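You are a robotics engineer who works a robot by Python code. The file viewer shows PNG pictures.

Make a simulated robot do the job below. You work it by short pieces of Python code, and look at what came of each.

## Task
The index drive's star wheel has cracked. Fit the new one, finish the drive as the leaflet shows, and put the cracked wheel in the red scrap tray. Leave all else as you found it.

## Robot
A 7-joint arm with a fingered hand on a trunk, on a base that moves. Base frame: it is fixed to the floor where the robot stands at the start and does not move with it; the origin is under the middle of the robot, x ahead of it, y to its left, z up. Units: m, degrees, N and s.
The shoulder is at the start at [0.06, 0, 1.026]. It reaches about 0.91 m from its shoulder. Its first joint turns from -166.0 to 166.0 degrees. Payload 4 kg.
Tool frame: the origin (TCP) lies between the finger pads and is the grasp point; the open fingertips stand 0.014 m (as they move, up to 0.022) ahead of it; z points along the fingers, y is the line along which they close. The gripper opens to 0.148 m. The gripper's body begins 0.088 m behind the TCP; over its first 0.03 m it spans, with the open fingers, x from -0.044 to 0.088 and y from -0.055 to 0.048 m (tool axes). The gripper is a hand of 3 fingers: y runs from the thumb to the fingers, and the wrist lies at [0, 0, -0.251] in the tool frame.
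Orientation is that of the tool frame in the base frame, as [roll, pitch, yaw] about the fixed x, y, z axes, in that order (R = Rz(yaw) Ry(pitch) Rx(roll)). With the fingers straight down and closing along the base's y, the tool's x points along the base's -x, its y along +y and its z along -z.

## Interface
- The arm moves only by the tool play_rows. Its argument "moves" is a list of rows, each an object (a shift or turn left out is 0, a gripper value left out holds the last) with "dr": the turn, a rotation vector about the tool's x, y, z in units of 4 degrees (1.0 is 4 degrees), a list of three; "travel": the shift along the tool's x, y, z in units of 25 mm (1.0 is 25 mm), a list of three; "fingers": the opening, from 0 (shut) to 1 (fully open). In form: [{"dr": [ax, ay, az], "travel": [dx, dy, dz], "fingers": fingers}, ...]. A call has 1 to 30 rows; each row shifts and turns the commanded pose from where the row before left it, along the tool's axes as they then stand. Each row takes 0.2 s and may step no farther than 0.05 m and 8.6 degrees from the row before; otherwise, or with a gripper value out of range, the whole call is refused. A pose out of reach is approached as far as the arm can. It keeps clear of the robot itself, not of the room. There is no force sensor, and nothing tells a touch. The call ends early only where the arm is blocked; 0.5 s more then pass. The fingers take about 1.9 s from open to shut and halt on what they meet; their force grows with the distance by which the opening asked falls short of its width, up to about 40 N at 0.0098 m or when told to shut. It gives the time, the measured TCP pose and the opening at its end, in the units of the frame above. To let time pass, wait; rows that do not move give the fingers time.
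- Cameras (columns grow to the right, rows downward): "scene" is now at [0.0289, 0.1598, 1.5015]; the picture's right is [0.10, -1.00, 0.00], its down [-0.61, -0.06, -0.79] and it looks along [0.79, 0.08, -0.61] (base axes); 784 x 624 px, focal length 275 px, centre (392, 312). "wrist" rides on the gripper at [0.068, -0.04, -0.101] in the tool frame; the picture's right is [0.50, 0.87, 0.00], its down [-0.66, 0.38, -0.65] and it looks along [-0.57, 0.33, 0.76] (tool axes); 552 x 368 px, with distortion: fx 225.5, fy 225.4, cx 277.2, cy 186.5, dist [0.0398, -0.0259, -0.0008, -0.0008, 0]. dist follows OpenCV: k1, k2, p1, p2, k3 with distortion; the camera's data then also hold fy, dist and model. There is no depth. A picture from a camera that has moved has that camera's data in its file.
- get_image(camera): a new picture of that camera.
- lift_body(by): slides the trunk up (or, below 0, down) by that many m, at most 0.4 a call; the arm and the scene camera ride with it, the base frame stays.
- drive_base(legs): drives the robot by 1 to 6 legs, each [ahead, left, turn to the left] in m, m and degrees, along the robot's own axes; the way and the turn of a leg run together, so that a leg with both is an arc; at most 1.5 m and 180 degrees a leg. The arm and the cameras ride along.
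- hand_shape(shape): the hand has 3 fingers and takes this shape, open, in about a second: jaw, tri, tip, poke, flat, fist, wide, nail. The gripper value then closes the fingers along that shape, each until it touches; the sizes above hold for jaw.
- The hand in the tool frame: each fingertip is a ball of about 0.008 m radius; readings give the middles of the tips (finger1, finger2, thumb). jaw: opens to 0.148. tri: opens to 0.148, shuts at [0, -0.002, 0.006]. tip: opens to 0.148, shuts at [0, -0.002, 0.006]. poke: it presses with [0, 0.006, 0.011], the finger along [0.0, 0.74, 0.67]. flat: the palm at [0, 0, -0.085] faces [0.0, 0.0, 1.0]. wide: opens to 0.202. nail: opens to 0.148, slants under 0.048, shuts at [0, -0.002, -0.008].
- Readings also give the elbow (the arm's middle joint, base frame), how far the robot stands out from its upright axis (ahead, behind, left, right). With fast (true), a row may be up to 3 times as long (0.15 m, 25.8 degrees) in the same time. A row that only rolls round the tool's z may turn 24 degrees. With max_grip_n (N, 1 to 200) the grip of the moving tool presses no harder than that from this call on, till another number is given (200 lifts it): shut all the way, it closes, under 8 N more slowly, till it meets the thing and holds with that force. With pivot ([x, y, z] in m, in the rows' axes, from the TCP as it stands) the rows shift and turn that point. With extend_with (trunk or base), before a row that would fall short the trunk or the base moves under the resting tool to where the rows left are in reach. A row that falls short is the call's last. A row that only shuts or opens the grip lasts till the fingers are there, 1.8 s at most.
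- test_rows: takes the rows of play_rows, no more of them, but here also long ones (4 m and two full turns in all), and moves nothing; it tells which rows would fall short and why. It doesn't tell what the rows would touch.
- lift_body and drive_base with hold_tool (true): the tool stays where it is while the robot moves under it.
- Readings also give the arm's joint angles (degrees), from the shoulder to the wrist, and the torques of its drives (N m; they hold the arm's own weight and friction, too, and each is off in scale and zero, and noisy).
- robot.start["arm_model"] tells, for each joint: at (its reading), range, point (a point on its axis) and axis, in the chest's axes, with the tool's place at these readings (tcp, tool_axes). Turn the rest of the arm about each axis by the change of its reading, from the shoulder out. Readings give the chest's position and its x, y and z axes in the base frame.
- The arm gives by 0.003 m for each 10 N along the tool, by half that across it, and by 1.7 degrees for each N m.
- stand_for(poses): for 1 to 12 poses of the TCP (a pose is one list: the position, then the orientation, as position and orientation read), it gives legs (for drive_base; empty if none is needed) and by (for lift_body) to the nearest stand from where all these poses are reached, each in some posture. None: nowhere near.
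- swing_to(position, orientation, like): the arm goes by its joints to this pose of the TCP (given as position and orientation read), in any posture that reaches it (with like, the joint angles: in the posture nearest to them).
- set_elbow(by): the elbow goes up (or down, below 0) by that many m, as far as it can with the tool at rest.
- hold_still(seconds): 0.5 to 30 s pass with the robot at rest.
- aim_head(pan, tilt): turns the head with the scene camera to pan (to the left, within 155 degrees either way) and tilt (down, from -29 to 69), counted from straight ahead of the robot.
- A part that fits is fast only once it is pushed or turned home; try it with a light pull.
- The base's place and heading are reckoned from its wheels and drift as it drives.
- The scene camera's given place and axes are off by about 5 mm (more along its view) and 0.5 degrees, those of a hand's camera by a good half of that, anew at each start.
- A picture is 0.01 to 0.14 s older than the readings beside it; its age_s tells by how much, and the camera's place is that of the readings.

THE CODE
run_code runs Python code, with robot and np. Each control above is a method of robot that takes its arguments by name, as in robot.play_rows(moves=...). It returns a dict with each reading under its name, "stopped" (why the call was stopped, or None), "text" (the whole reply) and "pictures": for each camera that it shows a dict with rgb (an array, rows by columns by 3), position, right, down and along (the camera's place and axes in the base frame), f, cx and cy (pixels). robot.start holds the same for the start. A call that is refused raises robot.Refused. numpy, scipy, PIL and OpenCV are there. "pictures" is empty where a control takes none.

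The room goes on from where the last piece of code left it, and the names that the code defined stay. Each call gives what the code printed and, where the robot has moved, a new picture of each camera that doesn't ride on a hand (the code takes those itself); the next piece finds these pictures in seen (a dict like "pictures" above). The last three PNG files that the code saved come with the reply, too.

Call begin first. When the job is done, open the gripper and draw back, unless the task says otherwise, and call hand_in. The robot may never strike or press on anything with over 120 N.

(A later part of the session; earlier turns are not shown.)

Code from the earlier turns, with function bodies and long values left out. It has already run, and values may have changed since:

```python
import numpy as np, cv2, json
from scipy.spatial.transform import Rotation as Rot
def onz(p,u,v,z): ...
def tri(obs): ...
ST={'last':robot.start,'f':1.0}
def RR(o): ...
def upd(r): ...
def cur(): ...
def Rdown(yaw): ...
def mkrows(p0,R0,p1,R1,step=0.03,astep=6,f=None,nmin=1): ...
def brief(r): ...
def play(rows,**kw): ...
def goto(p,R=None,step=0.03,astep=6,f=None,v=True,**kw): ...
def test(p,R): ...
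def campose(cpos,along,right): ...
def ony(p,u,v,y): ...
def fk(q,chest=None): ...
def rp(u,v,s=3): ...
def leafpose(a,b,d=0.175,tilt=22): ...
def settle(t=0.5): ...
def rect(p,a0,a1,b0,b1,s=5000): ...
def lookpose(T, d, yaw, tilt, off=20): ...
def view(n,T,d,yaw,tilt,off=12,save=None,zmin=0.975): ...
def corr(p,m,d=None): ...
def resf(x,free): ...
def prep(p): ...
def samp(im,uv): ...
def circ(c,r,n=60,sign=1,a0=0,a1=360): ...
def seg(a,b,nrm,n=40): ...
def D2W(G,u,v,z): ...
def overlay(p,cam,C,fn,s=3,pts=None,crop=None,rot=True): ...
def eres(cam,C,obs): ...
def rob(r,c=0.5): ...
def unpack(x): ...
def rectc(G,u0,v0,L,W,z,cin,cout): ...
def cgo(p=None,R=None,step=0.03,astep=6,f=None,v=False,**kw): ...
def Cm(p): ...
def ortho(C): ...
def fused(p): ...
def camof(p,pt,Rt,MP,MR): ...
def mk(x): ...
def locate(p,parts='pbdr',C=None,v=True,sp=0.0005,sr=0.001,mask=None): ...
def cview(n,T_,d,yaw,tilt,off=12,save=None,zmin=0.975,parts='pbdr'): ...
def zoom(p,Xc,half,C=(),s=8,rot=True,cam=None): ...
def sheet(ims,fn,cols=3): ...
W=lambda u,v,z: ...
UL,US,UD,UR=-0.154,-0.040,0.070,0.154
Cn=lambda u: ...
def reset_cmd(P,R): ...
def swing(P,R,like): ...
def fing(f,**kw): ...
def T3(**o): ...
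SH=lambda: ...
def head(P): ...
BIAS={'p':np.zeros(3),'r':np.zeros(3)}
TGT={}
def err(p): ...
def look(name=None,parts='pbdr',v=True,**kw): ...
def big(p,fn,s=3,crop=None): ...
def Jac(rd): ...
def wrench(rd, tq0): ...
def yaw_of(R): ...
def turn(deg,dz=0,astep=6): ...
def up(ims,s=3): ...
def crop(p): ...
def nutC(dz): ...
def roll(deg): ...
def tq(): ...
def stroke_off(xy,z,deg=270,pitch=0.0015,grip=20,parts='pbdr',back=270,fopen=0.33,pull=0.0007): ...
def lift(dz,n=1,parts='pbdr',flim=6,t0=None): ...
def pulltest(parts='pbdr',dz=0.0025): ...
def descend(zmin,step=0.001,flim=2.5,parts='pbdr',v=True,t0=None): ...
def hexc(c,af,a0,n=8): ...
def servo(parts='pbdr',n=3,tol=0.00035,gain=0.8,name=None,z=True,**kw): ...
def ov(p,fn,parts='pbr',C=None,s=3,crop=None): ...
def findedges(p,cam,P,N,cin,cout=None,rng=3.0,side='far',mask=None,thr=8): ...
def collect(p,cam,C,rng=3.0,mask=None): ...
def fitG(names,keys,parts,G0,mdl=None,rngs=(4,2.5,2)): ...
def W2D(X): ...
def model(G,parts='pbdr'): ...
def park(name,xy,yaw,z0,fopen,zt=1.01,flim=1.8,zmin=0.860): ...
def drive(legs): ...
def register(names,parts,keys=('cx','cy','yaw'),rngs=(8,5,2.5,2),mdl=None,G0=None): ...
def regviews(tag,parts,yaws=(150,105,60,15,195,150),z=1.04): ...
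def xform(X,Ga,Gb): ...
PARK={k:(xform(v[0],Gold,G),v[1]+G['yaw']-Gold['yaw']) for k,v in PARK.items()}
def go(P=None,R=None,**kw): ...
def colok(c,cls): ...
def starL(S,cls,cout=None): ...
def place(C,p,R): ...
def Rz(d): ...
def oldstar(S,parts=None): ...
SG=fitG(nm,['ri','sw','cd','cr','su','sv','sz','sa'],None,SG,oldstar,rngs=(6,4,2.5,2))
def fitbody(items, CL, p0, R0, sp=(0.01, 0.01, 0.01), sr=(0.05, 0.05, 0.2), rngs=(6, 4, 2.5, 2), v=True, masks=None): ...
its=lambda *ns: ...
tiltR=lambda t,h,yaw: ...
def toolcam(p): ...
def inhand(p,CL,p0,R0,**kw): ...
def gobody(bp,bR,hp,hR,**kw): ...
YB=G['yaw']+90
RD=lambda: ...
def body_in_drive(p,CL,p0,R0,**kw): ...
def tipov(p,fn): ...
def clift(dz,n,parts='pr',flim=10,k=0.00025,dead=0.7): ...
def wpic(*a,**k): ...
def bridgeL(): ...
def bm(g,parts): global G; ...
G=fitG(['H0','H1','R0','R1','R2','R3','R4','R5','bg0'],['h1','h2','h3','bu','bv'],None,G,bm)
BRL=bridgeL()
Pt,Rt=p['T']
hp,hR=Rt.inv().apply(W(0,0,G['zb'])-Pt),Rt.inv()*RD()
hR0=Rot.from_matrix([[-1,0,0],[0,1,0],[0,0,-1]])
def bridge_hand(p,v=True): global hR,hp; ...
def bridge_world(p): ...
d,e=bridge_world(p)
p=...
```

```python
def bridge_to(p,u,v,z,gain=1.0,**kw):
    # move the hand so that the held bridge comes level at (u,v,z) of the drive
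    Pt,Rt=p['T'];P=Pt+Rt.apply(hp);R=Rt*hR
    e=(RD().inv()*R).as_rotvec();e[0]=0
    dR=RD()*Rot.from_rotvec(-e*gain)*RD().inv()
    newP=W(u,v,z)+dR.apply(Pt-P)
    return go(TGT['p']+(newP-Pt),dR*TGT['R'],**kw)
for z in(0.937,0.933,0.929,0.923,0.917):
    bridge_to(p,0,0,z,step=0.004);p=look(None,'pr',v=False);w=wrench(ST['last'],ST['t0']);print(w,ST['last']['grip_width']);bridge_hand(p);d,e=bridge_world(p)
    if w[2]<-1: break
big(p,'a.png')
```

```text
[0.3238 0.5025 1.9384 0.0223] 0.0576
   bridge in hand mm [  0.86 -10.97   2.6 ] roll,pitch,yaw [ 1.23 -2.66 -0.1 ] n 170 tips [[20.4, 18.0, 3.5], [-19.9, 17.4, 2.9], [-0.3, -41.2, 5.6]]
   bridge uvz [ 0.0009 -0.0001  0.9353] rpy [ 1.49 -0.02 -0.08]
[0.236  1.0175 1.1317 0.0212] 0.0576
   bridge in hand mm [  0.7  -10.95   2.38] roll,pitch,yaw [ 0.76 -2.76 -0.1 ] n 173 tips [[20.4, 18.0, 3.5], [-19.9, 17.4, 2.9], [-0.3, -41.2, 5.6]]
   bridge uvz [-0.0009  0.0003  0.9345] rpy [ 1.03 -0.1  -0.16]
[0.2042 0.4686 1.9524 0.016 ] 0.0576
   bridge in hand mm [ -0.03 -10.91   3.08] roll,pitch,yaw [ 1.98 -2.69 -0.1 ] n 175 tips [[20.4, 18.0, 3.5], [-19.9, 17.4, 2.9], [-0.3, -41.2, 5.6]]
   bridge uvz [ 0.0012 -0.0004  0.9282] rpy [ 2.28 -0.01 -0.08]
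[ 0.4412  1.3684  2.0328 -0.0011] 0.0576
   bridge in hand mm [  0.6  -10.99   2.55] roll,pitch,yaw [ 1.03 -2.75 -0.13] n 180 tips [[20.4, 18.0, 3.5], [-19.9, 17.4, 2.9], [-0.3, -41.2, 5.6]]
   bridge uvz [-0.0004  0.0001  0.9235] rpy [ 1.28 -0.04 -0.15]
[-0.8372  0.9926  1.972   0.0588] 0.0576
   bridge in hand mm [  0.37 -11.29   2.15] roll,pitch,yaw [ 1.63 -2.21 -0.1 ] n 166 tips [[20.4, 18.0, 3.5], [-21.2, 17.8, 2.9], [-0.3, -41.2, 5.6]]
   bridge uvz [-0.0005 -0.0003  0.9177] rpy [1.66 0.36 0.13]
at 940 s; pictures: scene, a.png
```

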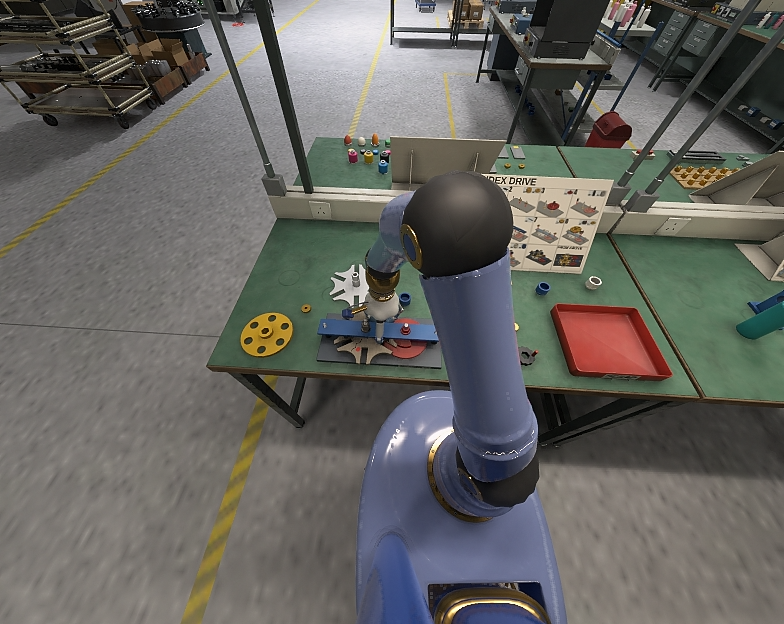

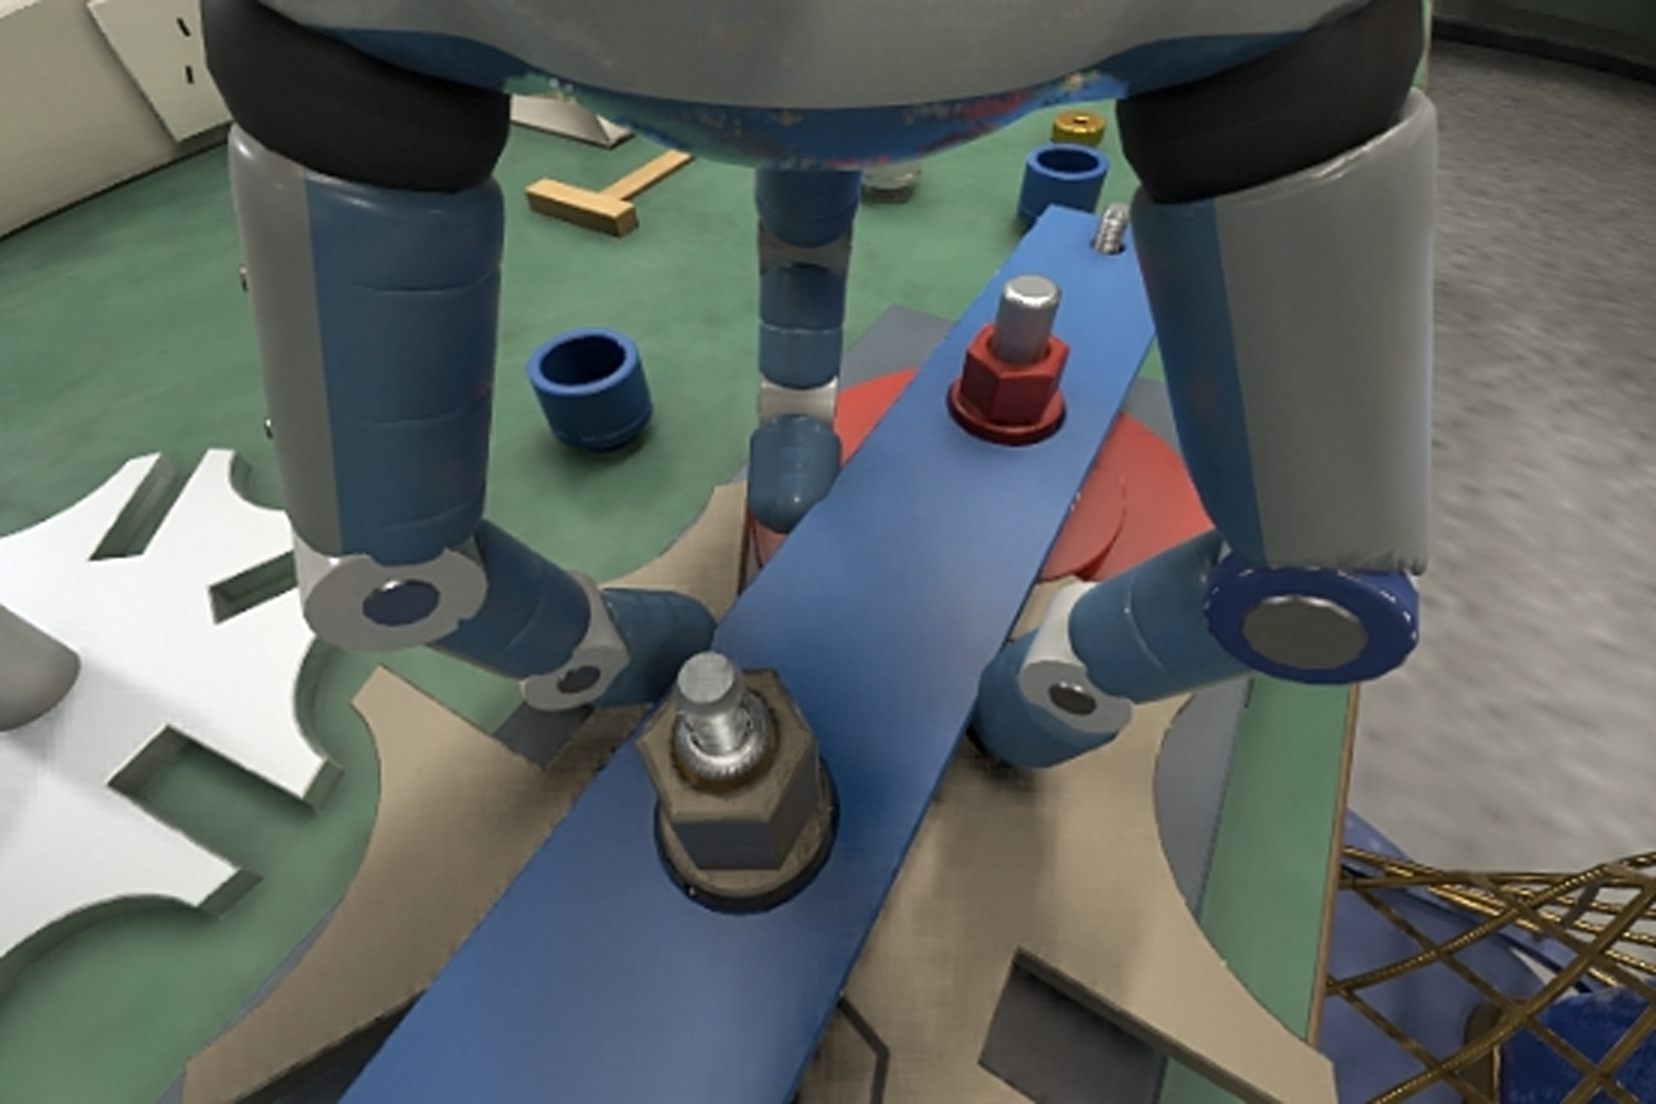

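```python
for z in(0.926,0.934,0.940,0.940,0.940,0.940):
    bridge_to(p,0,0,z,step=0.004,gain=0.7)
    if z==0.94: settle(1.0)
    p=look(None,'pr',v=False);w=wrench(ST['last'],ST['t0']);print(w,ST['last']['grip_width']);bridge_hand(p);d,e=bridge_world(p)
    if w[2]>7 or hp[2]>0.004: break
big(p,'a.png')
```

```text
[0.01   0.441  1.6442 0.0425] 0.0576
   bridge in hand mm [  0.76 -10.99   2.63] roll,pitch,yaw [ 0.84 -2.81 -0.33] n 184 tips [[20.4, 18.0, 3.5], [-21.2, 17.8, 2.9], [-0.3, -41.2, 5.6]]
   bridge uvz [ 0.0002 -0.0007  0.9244] rpy [ 0.86 -0.27 -0.03]
[ 0.2803  0.4541  2.016  -0.0165] 0.0576
   bridge in hand mm [  0.72 -10.96   2.82] roll,pitch,yaw [ 1.07 -2.91 -0.2 ] n 173 tips [[20.4, 18.0, 3.5], [-21.2, 17.8, 2.9], [-0.3, -41.2, 5.6]]
   bridge uvz [0.0007 0.0003 0.9338] rpy [ 1.11 -0.38  0.27]
[0.2082 0.6779 1.5496 0.0278] 0.0574
   bridge in hand mm [  0.52 -10.94   2.76] roll,pitch,yaw [ 0.97 -2.85 -0.14] n 166 tips [[20.4, 18.0, 3.5], [-21.2, 17.8, 2.9], [-0.3, -41.2, 5.6]]
   bridge uvz [-0.0009  0.0001  0.9408] rpy [ 1.06  0.18 -0.26]
[0.3995 0.5194 1.572  0.0147] 0.0574
   bridge in hand mm [  0.76 -10.95   2.65] roll,pitch,yaw [ 0.78 -2.86 -0.14] n 173 tips [[20.4, 18.0, 3.5], [-21.2, 17.8, 2.9], [-0.3, -41.2, 5.6]]
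   bridge uvz [-0.0005 -0.0003  0.9403] rpy [0.85 0.1  0.24]
[0.3603 0.6356 1.6919 0.0147] 0.0574
   bridge in hand mm [  0.75 -10.95   2.65] roll,pitch,yaw [ 0.8  -2.87 -0.14] n 174 tips [[20.4, 18.0, 3.5], [-21.2, 17.8, 2.9], [-0.3, -41.2, 5.6]]
   bridge uvz [-0.0004 -0.0003  0.9404] rpy [0.87 0.09 0.24]
[0.3177 0.5073 1.642  0.0181] 0.0574
   bridge in hand mm [  0.68 -10.96   2.79] roll,pitch,yaw [ 1.16 -2.92 -0.15] n 168 tips [[20.4, 18.0, 3.5], [-21.2, 17.8, 2.9], [-0.3, -41.2, 5.6]]
   bridge uvz [0.0008 0.0008 0.9393] rpy [ 1.29 -0.51 -0.16]
at 952 s; pictures: scene, a.png
```

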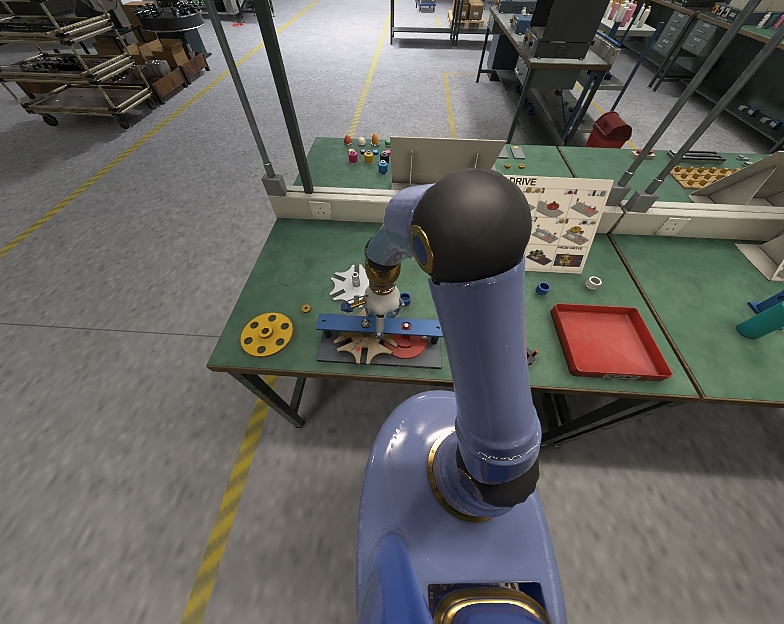

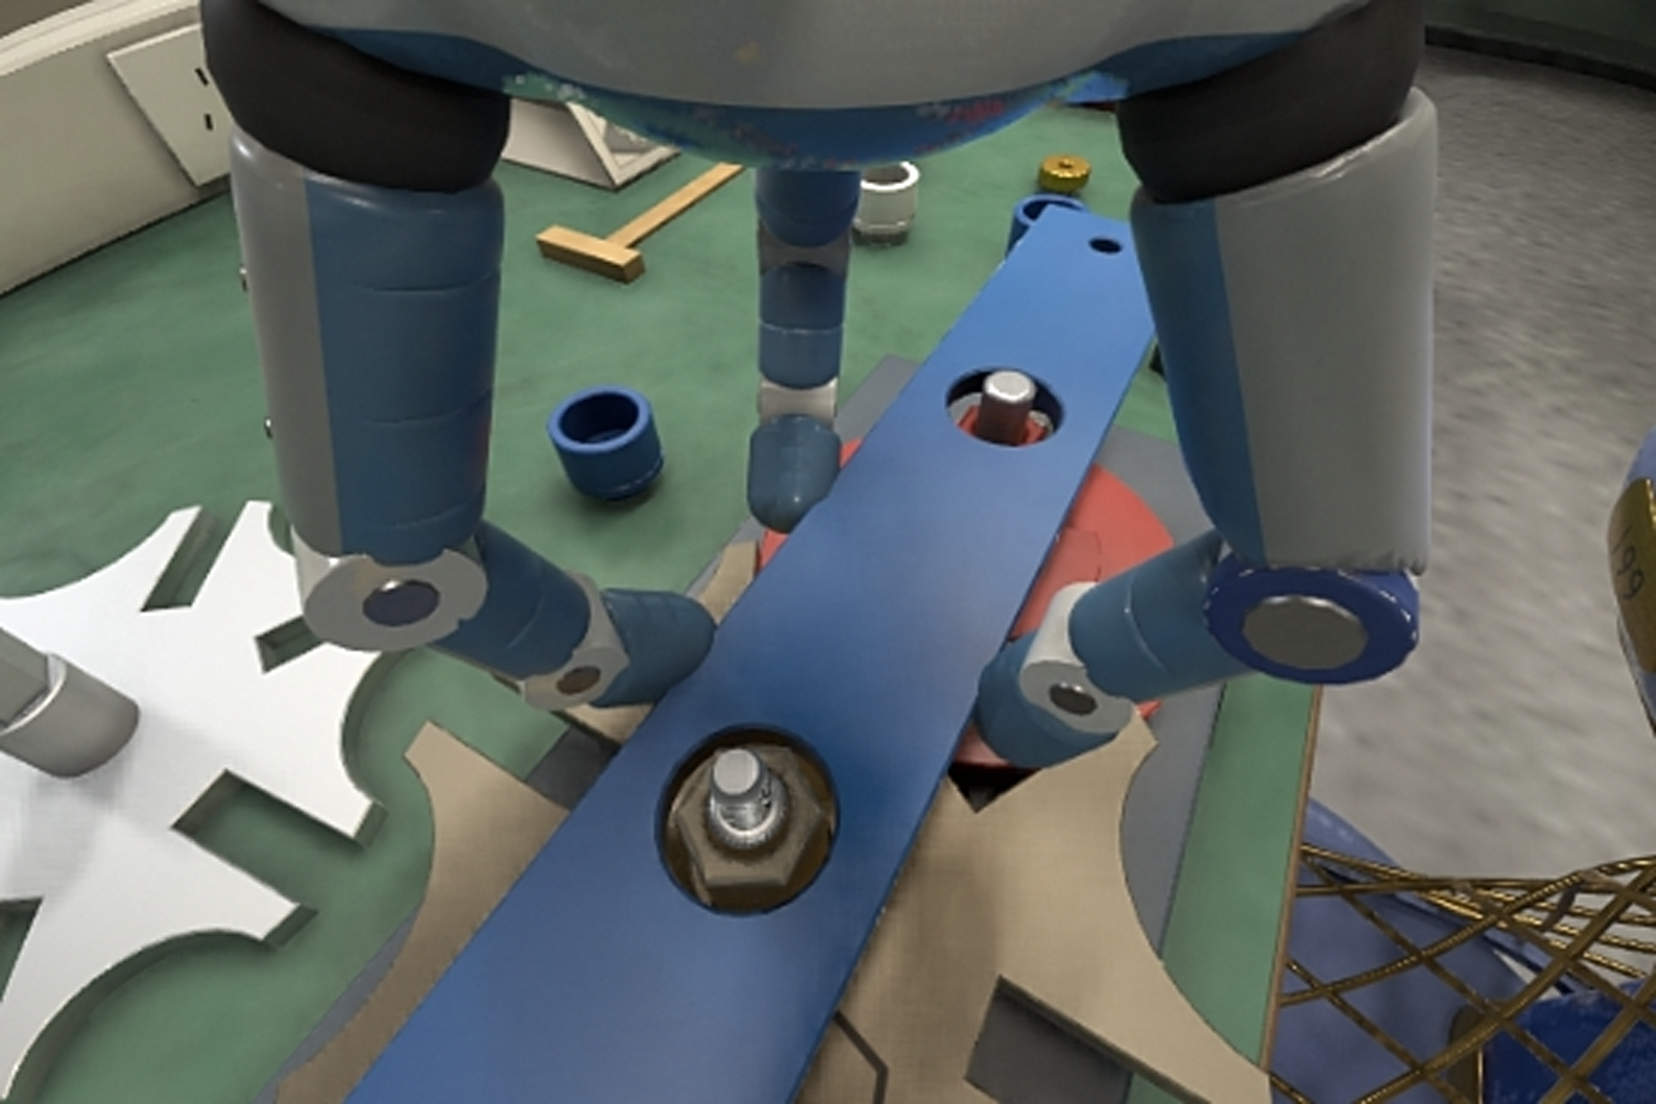

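```python
import inspect
print(cur())
print(hp,hR)
print(TGT,BIAS)
```

```text
(array([0.6004, 0.443 , 0.9422]), Rotation.from_matrix(array([[ 0.0749,  0.9972,  0.005 ],
                            [ 0.9962, -0.0751,  0.0434],
                            [ 0.0436,  0.0017, -0.999 ]])))
[ 0.0007 -0.011   0.0028] Rotation.from_matrix(array([[-0.9987, -0.0016,  0.051 ],
                            [-0.0026,  0.9998, -0.0201],
                            [-0.0509, -0.0203, -0.9985]]))
{'p': array([0.5999, 0.4431, 0.9428]), 'R': Rotation.from_matrix(array([[ 0.0771,  0.997 ,  0.0034],
                            [ 0.996 , -0.0772,  0.0456],
                            [ 0.0457, -0.0001, -0.999 ]]))} {'p': array([0.0005, 0.0005, 0.0007]), 'r': array([ 0.0009, -0.0006, -0.0039])}
at 952 s; pictures: none, as the robot has not moved
```

```python
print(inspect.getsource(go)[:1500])
p=look('b_a','pr',v=False);bridge_hand(p);bridge_world(p)
print(test(TGT['p']+[0,0,0.05],TGT['R']))
print(test([0.835+0.0104,0.123,0.872],TGT['R']))
print(test([0.835+0.0104,0.123,0.99],TGT['R']))
big(p,'a.png',2)
```

```text
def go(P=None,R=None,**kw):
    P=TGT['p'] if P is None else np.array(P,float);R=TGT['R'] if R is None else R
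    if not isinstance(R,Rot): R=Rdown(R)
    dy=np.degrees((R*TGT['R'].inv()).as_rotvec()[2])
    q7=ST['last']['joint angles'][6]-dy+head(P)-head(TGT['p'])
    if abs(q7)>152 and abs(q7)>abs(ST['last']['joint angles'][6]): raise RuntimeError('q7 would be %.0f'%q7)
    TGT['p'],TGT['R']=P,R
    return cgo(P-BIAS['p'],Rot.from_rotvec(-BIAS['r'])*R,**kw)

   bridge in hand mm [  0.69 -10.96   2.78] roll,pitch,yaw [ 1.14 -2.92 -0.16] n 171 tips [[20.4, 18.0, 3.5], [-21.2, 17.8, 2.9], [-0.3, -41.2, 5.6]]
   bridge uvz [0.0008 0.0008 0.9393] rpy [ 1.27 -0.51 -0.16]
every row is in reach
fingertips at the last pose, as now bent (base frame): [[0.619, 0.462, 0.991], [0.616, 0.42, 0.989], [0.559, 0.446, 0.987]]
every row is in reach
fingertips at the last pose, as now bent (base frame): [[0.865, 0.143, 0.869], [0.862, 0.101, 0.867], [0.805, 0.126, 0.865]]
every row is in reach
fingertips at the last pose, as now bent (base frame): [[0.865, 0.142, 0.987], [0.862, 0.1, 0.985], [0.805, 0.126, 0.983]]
at 952 s; pictures: scene, a.png
```

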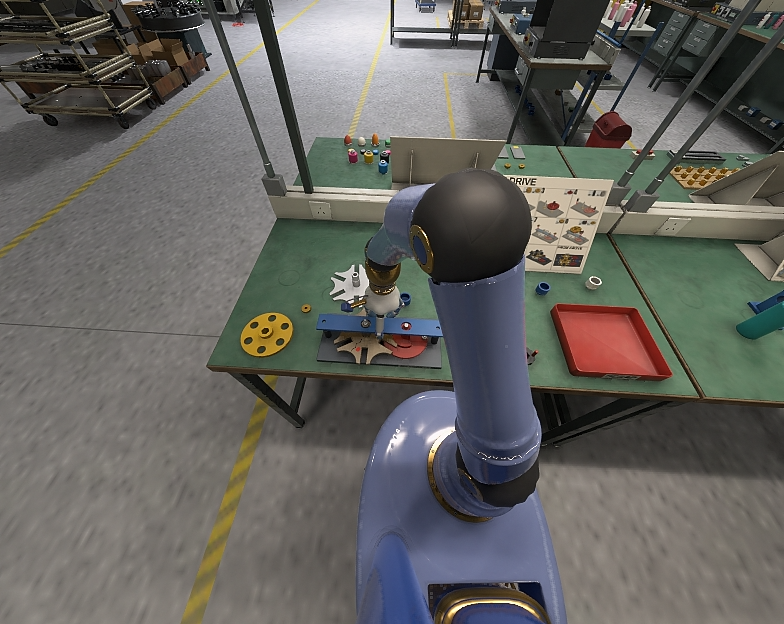

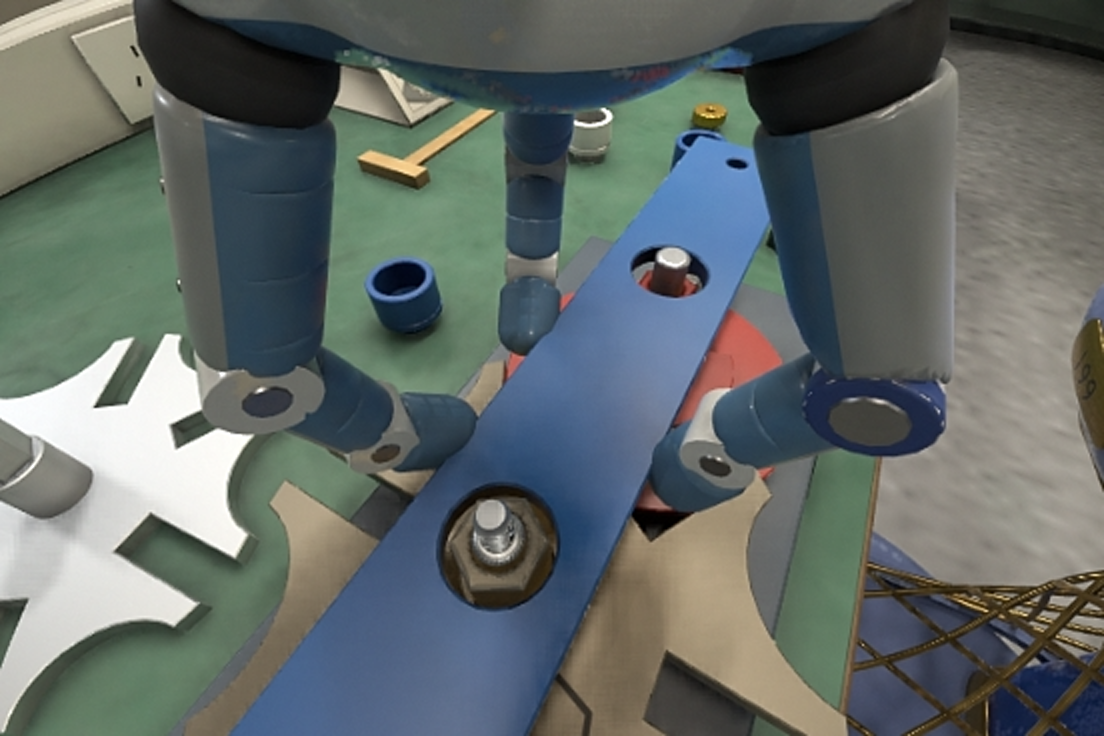

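```python
r=bridge_to(p,0,0,0.957,step=0.005);p=look('b_b','pr',v=False);bridge_hand(p);bridge_world(p);print(ST['last']['grip_width'],wrench(ST['last'],ST['t0']).round(2))
r=bridge_to(p,0,0,0.985,step=0.007);p=look('b_c','pr',v=False);bridge_hand(p);bridge_world(p);print(ST['last']['grip_width'],wrench(ST['last'],ST['t0']).round(2))
big(p,'a.png',2)
```

```text
bridge in hand mm [  0.25 -10.9    3.03] roll,pitch,yaw [ 1.49 -2.91 -0.13] n 166 tips [[20.4, 18.0, 3.5], [-21.2, 17.8, 2.9], [-0.3, -41.2, 5.6]]
   bridge uvz [0.0002 0.0001 0.9567] rpy [ 1.67  0.06 -0.22]
0.0574 [0.48 0.79 1.45 0.02]
   bridge in hand mm [  0.39 -10.87   3.07] roll,pitch,yaw [ 1.43 -2.95 -0.13] n 179 tips [[20.4, 18.0, 3.5], [-21.2, 17.8, 2.9], [-0.3, -41.2, 5.6]]
   bridge uvz [0.0006 0.0002 0.9854] rpy [ 1.23 -0.01  0.3 ]
0.0574 [0.64 0.9  1.1  0.02]
at 956 s; pictures: scene, a.png
```

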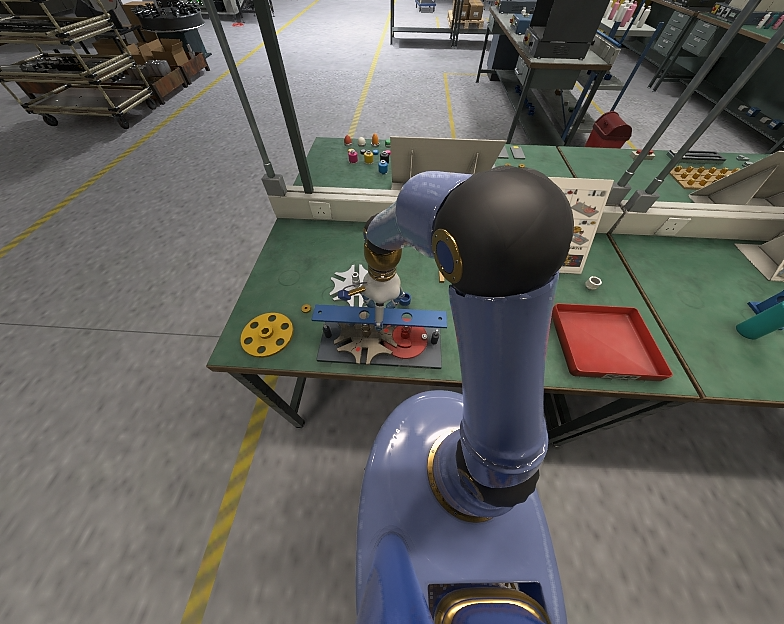

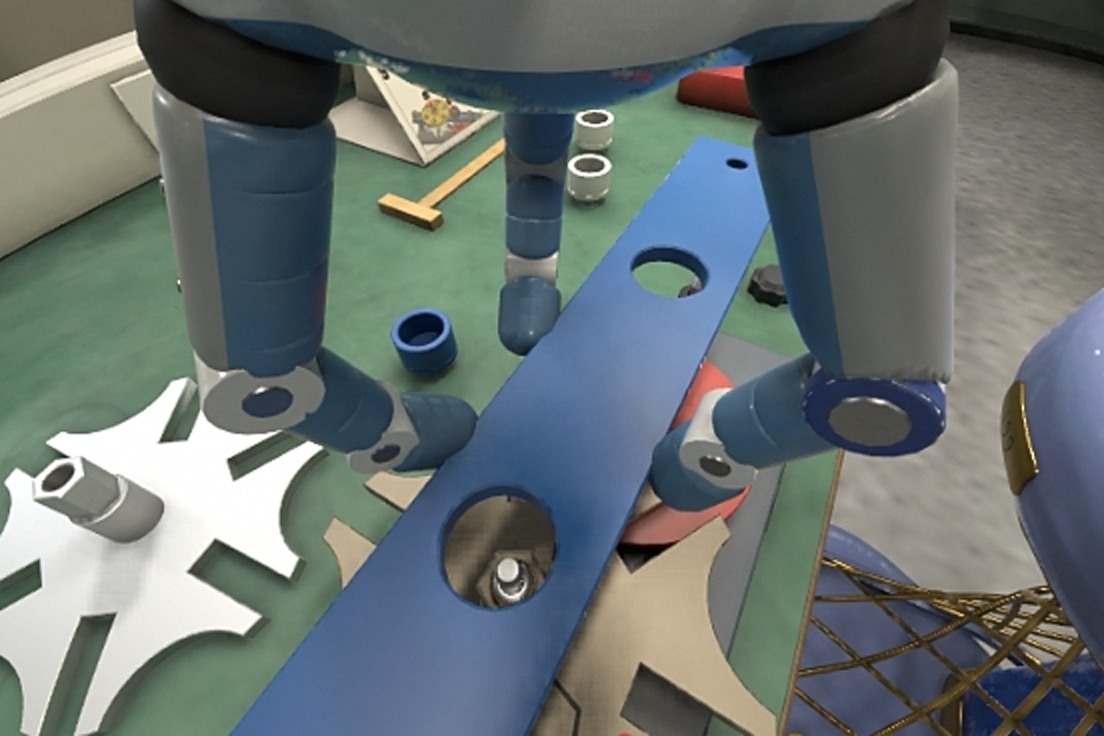

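```python
go(TGT['p']+[0.005,-0.007,0],step=0.005)
r=go([0.795,0.14,TGT['p'][2]],step=0.016);print(r['stopped'])
r=go([0.805,0.125,0.925],step=0.012)
p=look('b_d','p',v=False);bridge_hand(p);print(ST['last']['grip_width'],p['T'][0],cur()[0])
big(p,'a.png',2)
```

```text
None
   bridge in hand mm [  0.23 -10.81   3.86] roll,pitch,yaw [ 1.63 -3.23 -0.15] n 185 tips [[20.4, 18.0, 3.5], [-21.2, 17.8, 2.9], [-0.3, -41.2, 5.6]]
0.0575 [0.8047 0.1243 0.9243] [0.804  0.124  0.9241]
at 964 s; pictures: scene, a.png
```

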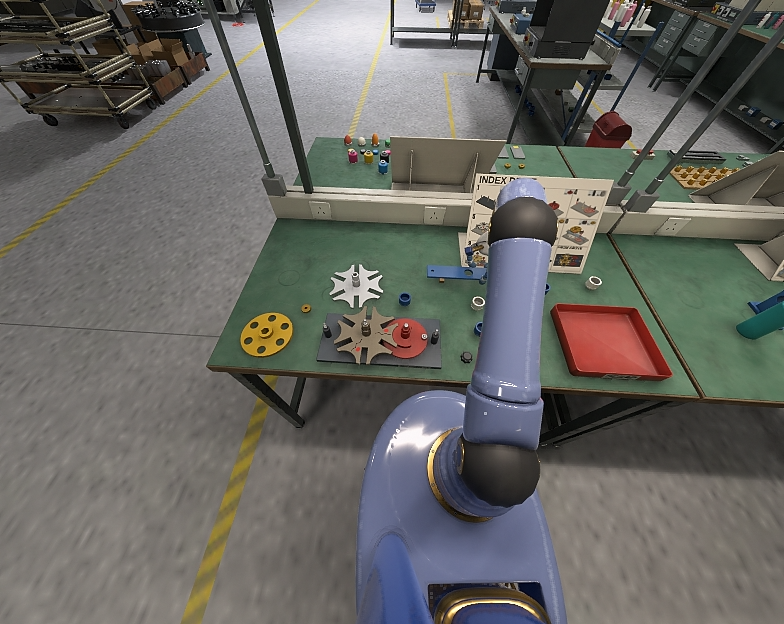

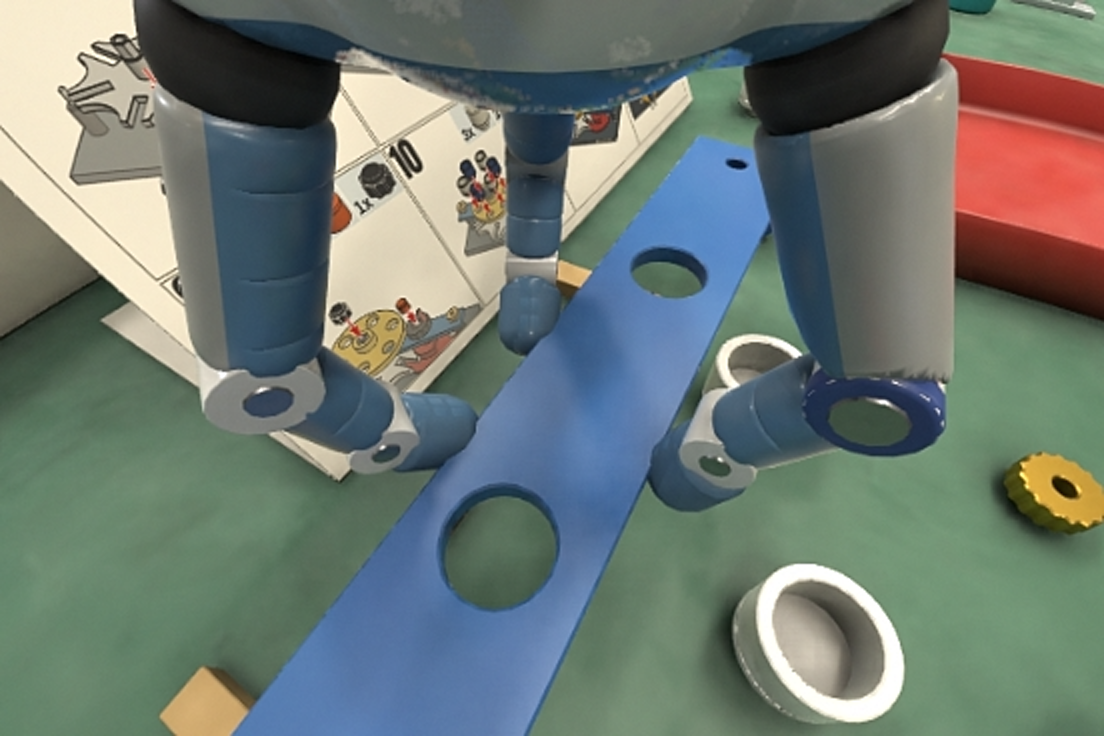

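```python
def r2(x,y): return rp(x*1.5,y*1.5)
for nm,xy,z in [('bar a',(197,665),0.861),('bar b',(160,718),0.861),('bar c',(222,667),0.8495),('leaf corner',(340,480),0.8495),('leaf r',(692,98),0.8495),('bar r',(558,260),0.861),('bar r2',(590,270),0.861),('cupC',(818,632),0.881)]:
    print(nm,np.round(onz(p['cam'],*r2(*xy),z),4))
big(p,'a.png',3)
```

```text
bar a [0.8788 0.2268 0.861 ]
bar b [0.8775 0.2415 0.861 ]
bar c [0.8781 0.2259 0.8495]
leaf corner [0.8888 0.1576 0.8495]
leaf r [ 0.855  -0.272   0.8495]
bar r [ 0.8611 -0.0002  0.861 ]
bar r2 [0.8407 0.0003 0.861 ]
cupC [0.7139 0.1387 0.881 ]
at 964 s; pictures: a.png
```

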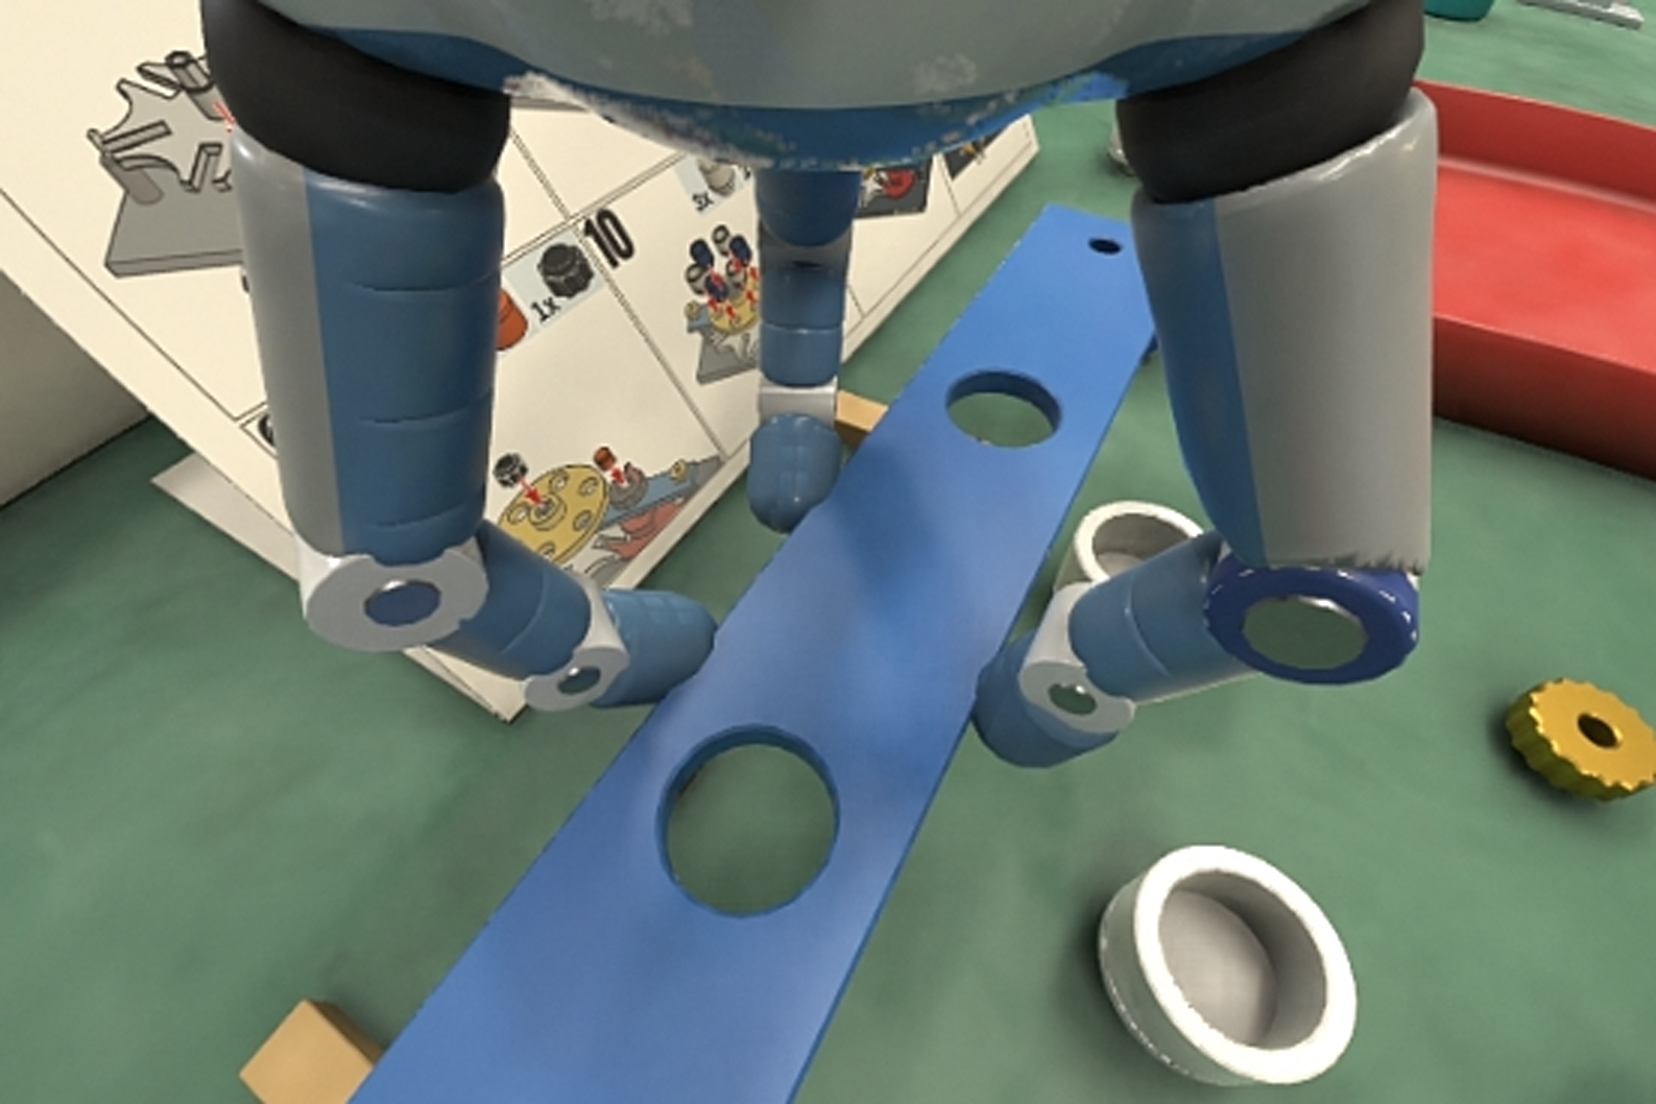

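```python
d=W2D(np.array([0.832,0.121,0.885]));print(d)
r=bridge_to(p,d[0],d[1],0.895,step=0.01,gain=0.8)
r=go(TGT['p']-[0,0,0.019],step=0.006)
p=look('b_e','p',v=False);bridge_hand(p);bridge_world(p);t0=tq();ST['t0']=t0
for i in range(9):
    go(TGT['p']-[0,0,0.0013]);p=look('b_f','p',v=False);w=wrench(ST['last'],t0)
    print(round(p['T'][0][2],4),w.round(2),ST['last']['grip_width'])
    if -w[2]>3.0: break
bridge_hand(p);bridge_world(p)
big(p,'a.png',2)
```

```text
[0.3052 0.2663 0.885 ]
   bridge in hand mm [  0.06 -10.84   4.06] roll,pitch,yaw [ 1.41 -3.29 -0.15] n 179 tips [[20.4, 18.0, 3.5], [-21.2, 17.8, 2.9], [-0.3, -41.2, 5.6]]
   bridge uvz [0.3053 0.2659 0.8764] rpy [ 1.43  0.22 -0.27]
0.88 [ 0.28 -0.01 -0.26  0.02] 0.0575
0.8787 [ 0.17  0.02 -0.35 -0.01] 0.0575
0.8768 [ 0.24 -0.01 -0.09  0.01] 0.0575
0.8758 [ 0.19 -0.03 -0.5   0.02] 0.0575
0.8738 [ 0.19  0.06 -0.08  0.03] 0.0575
0.8726 [ 0.26 -0.   -0.1   0.03] 0.0575
0.8726 [ 0.33 -0.27 -0.68  0.02] 0.0575
0.8713 [ 0.62 -0.09 -2.81  0.04] 0.0575
0.8703 [ 0.49  0.04 -5.17  0.01] 0.0575
   bridge in hand mm [  0.2  -10.64   3.27] roll,pitch,yaw [-0.21 -3.74 -0.1 ] n 176 tips [[20.9, 19.1, 2.6], [-21.5, 19.0, 3.2], [0.1, -39.9, 5.5]]
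   bridge uvz [0.305  0.2656 0.8671] rpy [-0.41 -0.19 -0.19]
at 976 s; pictures: scene, a.png
```

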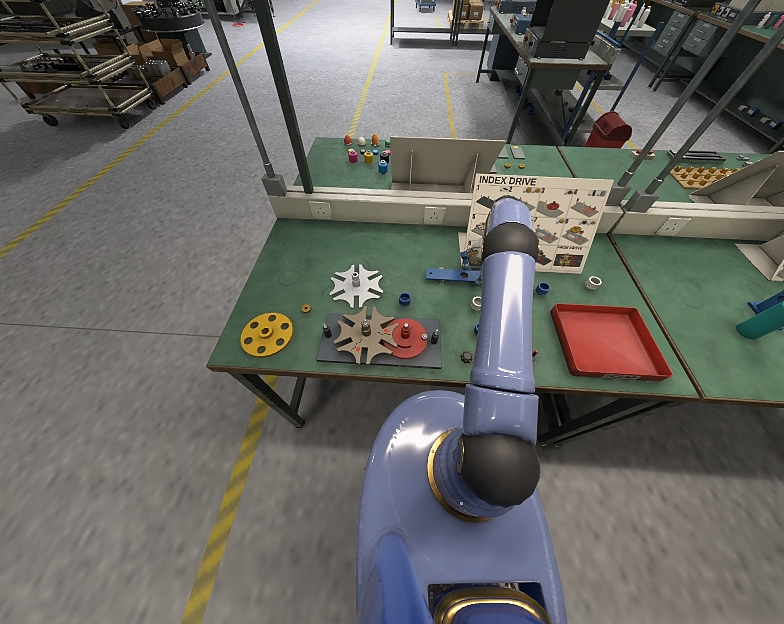

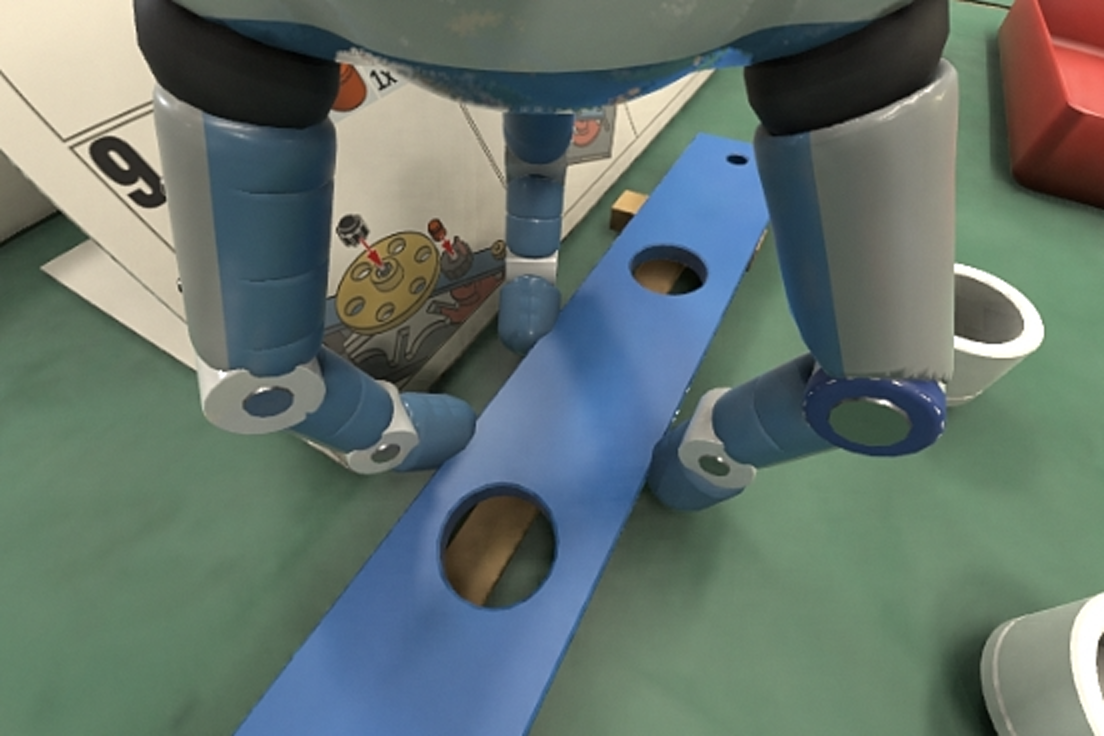

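```python
go(TGT['p']+[0,0,0.0005])
fing(0.44);fing(0.54)
p=look('b_rel','p',v=False);bridge_hand(p);d,e=bridge_world(p);PARK['bridge']=(p['T'][0].copy(),TGT['R'],d.copy(),TGT['p'].copy());print(wrench(ST['last'],t0).round(2))
go(TGT['p']+[0,0,0.03],step=0.008)
go(TGT['p']+[-0.02,0,0.05],step=0.02)
p=look('b_rel2','p',v=False);big(p,'a.png',2)
go([0.66,0.42,1.04],YB,step=0.035)
robot.hand_shape(shape='tri');settle()
print(ST['f'],ST['last']['grip_width'])
```

```text
bridge in hand mm [  0.22 -10.72   2.56] roll,pitch,yaw [-0.45 -3.77 -0.11] n 192 tips [[41.0, 23.5, 5.3], [-40.9, 24.3, 6.1], [-0.3, -48.4, 5.9]]
   bridge uvz [0.3045 0.2662 0.8677] rpy [-0.43 -0.26 -0.18]
[ 0.38 -0.17 -3.83  0.02]
0.54 0.1469
at 986 s; pictures: scene, a.png
```

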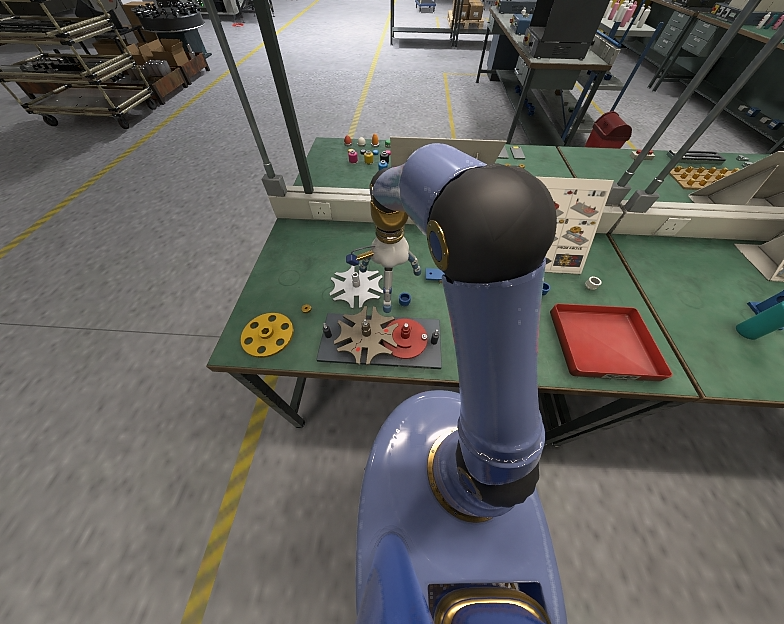

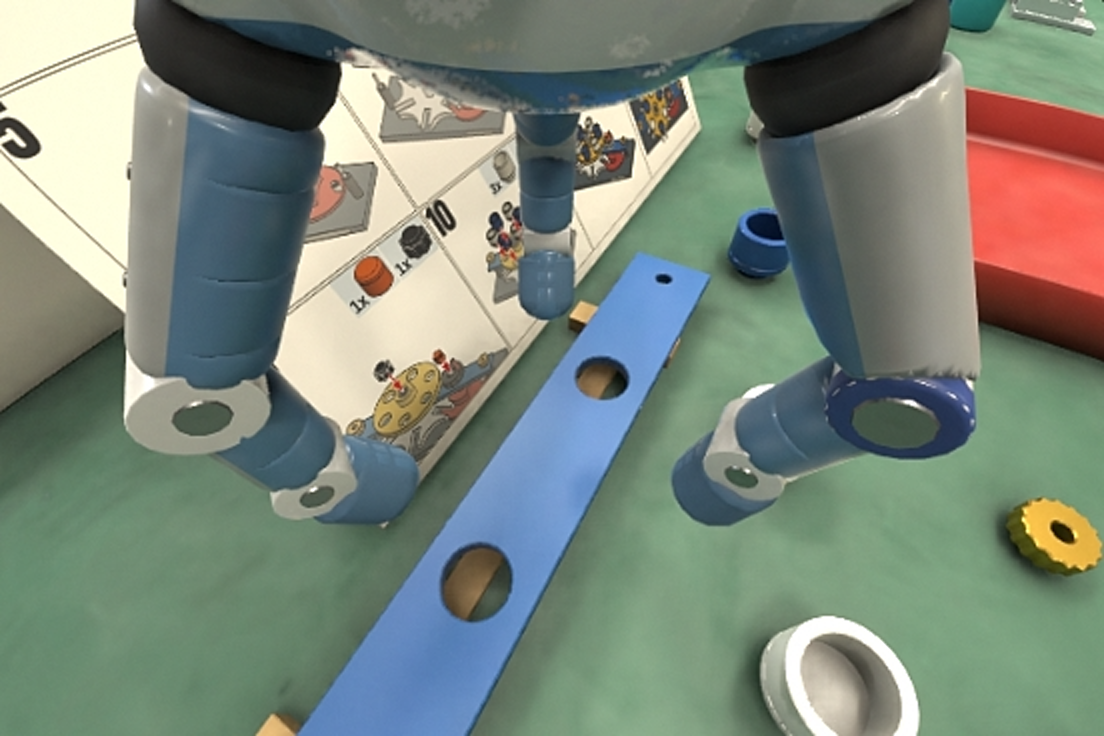

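```python
ST['f']=1.0
fing(0.9,max_grip_n=30)
go([*W(US+0.02,-0.01,0)[:2],1.01],YB+30,step=0.03)
p=look('open1','pr');big(p,'a.png',3)
print(SG);print(G)
```

```text
look n 102 err mm [-0.48 -0.31  2.01] deg [-0.13  0.16 -0.21] w 0.1329 tq [-0.09, -11.23, 0.07, -5.75, -0.02, 0.03, 0.03]
{'ri': np.float64(0.04567795506680774), 'ro': 0.095, 'sw': np.float64(0.008944106358729609), 'cd': np.float64(0.11034196670796208), 'cr': np.float64(0.037486549882529155), 'su': np.float64(-0.040168125894512255), 'sv': np.float64(4.9385693843979466e-05), 'sz': np.float64(0.8923353995914992), 'sa': np.float64(0.0009823227007803115)}
{'cx': np.float64(0.5888430369505541), 'cy': np.float64(0.44489006132235115), 'yaw': np.float64(-4.212544345217957), 'L': np.float64(0.34619797691414655), 'W': np.float64(0.1563809102270507), 'zp': np.float64(0.8644341116923039), 'bL': np.float64(0.3428940026007546), 'bW': np.float64(0.04738496552568268), 'zb': np.float64(0.9122684654779342), 'bu': np.float64(0.00020150656671891158), 'bv': np.float64(8.608833946797996e-05), 'du': np.float64(-0.039783759213508546), 'dv': np.float64(7.823107789460555e-05), 'dz': np.float64(0.9302995089350815), 'dR': np.float64(0.07460589978181272), 'hR': np.float64(0.05387985067078839), 'hr': np.float64(0.012467354234918692), 'ha': np.float64(0.008539371951359738), 'ru': np.float64(0.07003539055238332), 'rv': np.float64(8.270090781688494e-05), 'rz': np.float64(0.8805826001554248), 'rR': np.float64(0.06439111197720149), 'rz2': np.float64(0.8764371270635184), 'rR2': np.float64(0.06357222242818517), 'zb2': np.float64(0.9042075370851168), 'bW2': np.float64(0.04672466552146471), 'zp2': np.float64(0.8625238282647824), 'W2': np.float64(0.157320370732141), 'L2': np.float64(0.35187246150958673), 'tv': np.float64(-0.1119513487103982), 'ta':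 np.float64(0.00014960832867929593), 'tz': np.float64(0.8445667712292538), 'h1': np.float64(0.014198523977098535), 'h2': np.float64(0.014012624090714543), 'h3': np.float64(0.00313622704554303)}
at 989 s; pictures: scene, a.png
```

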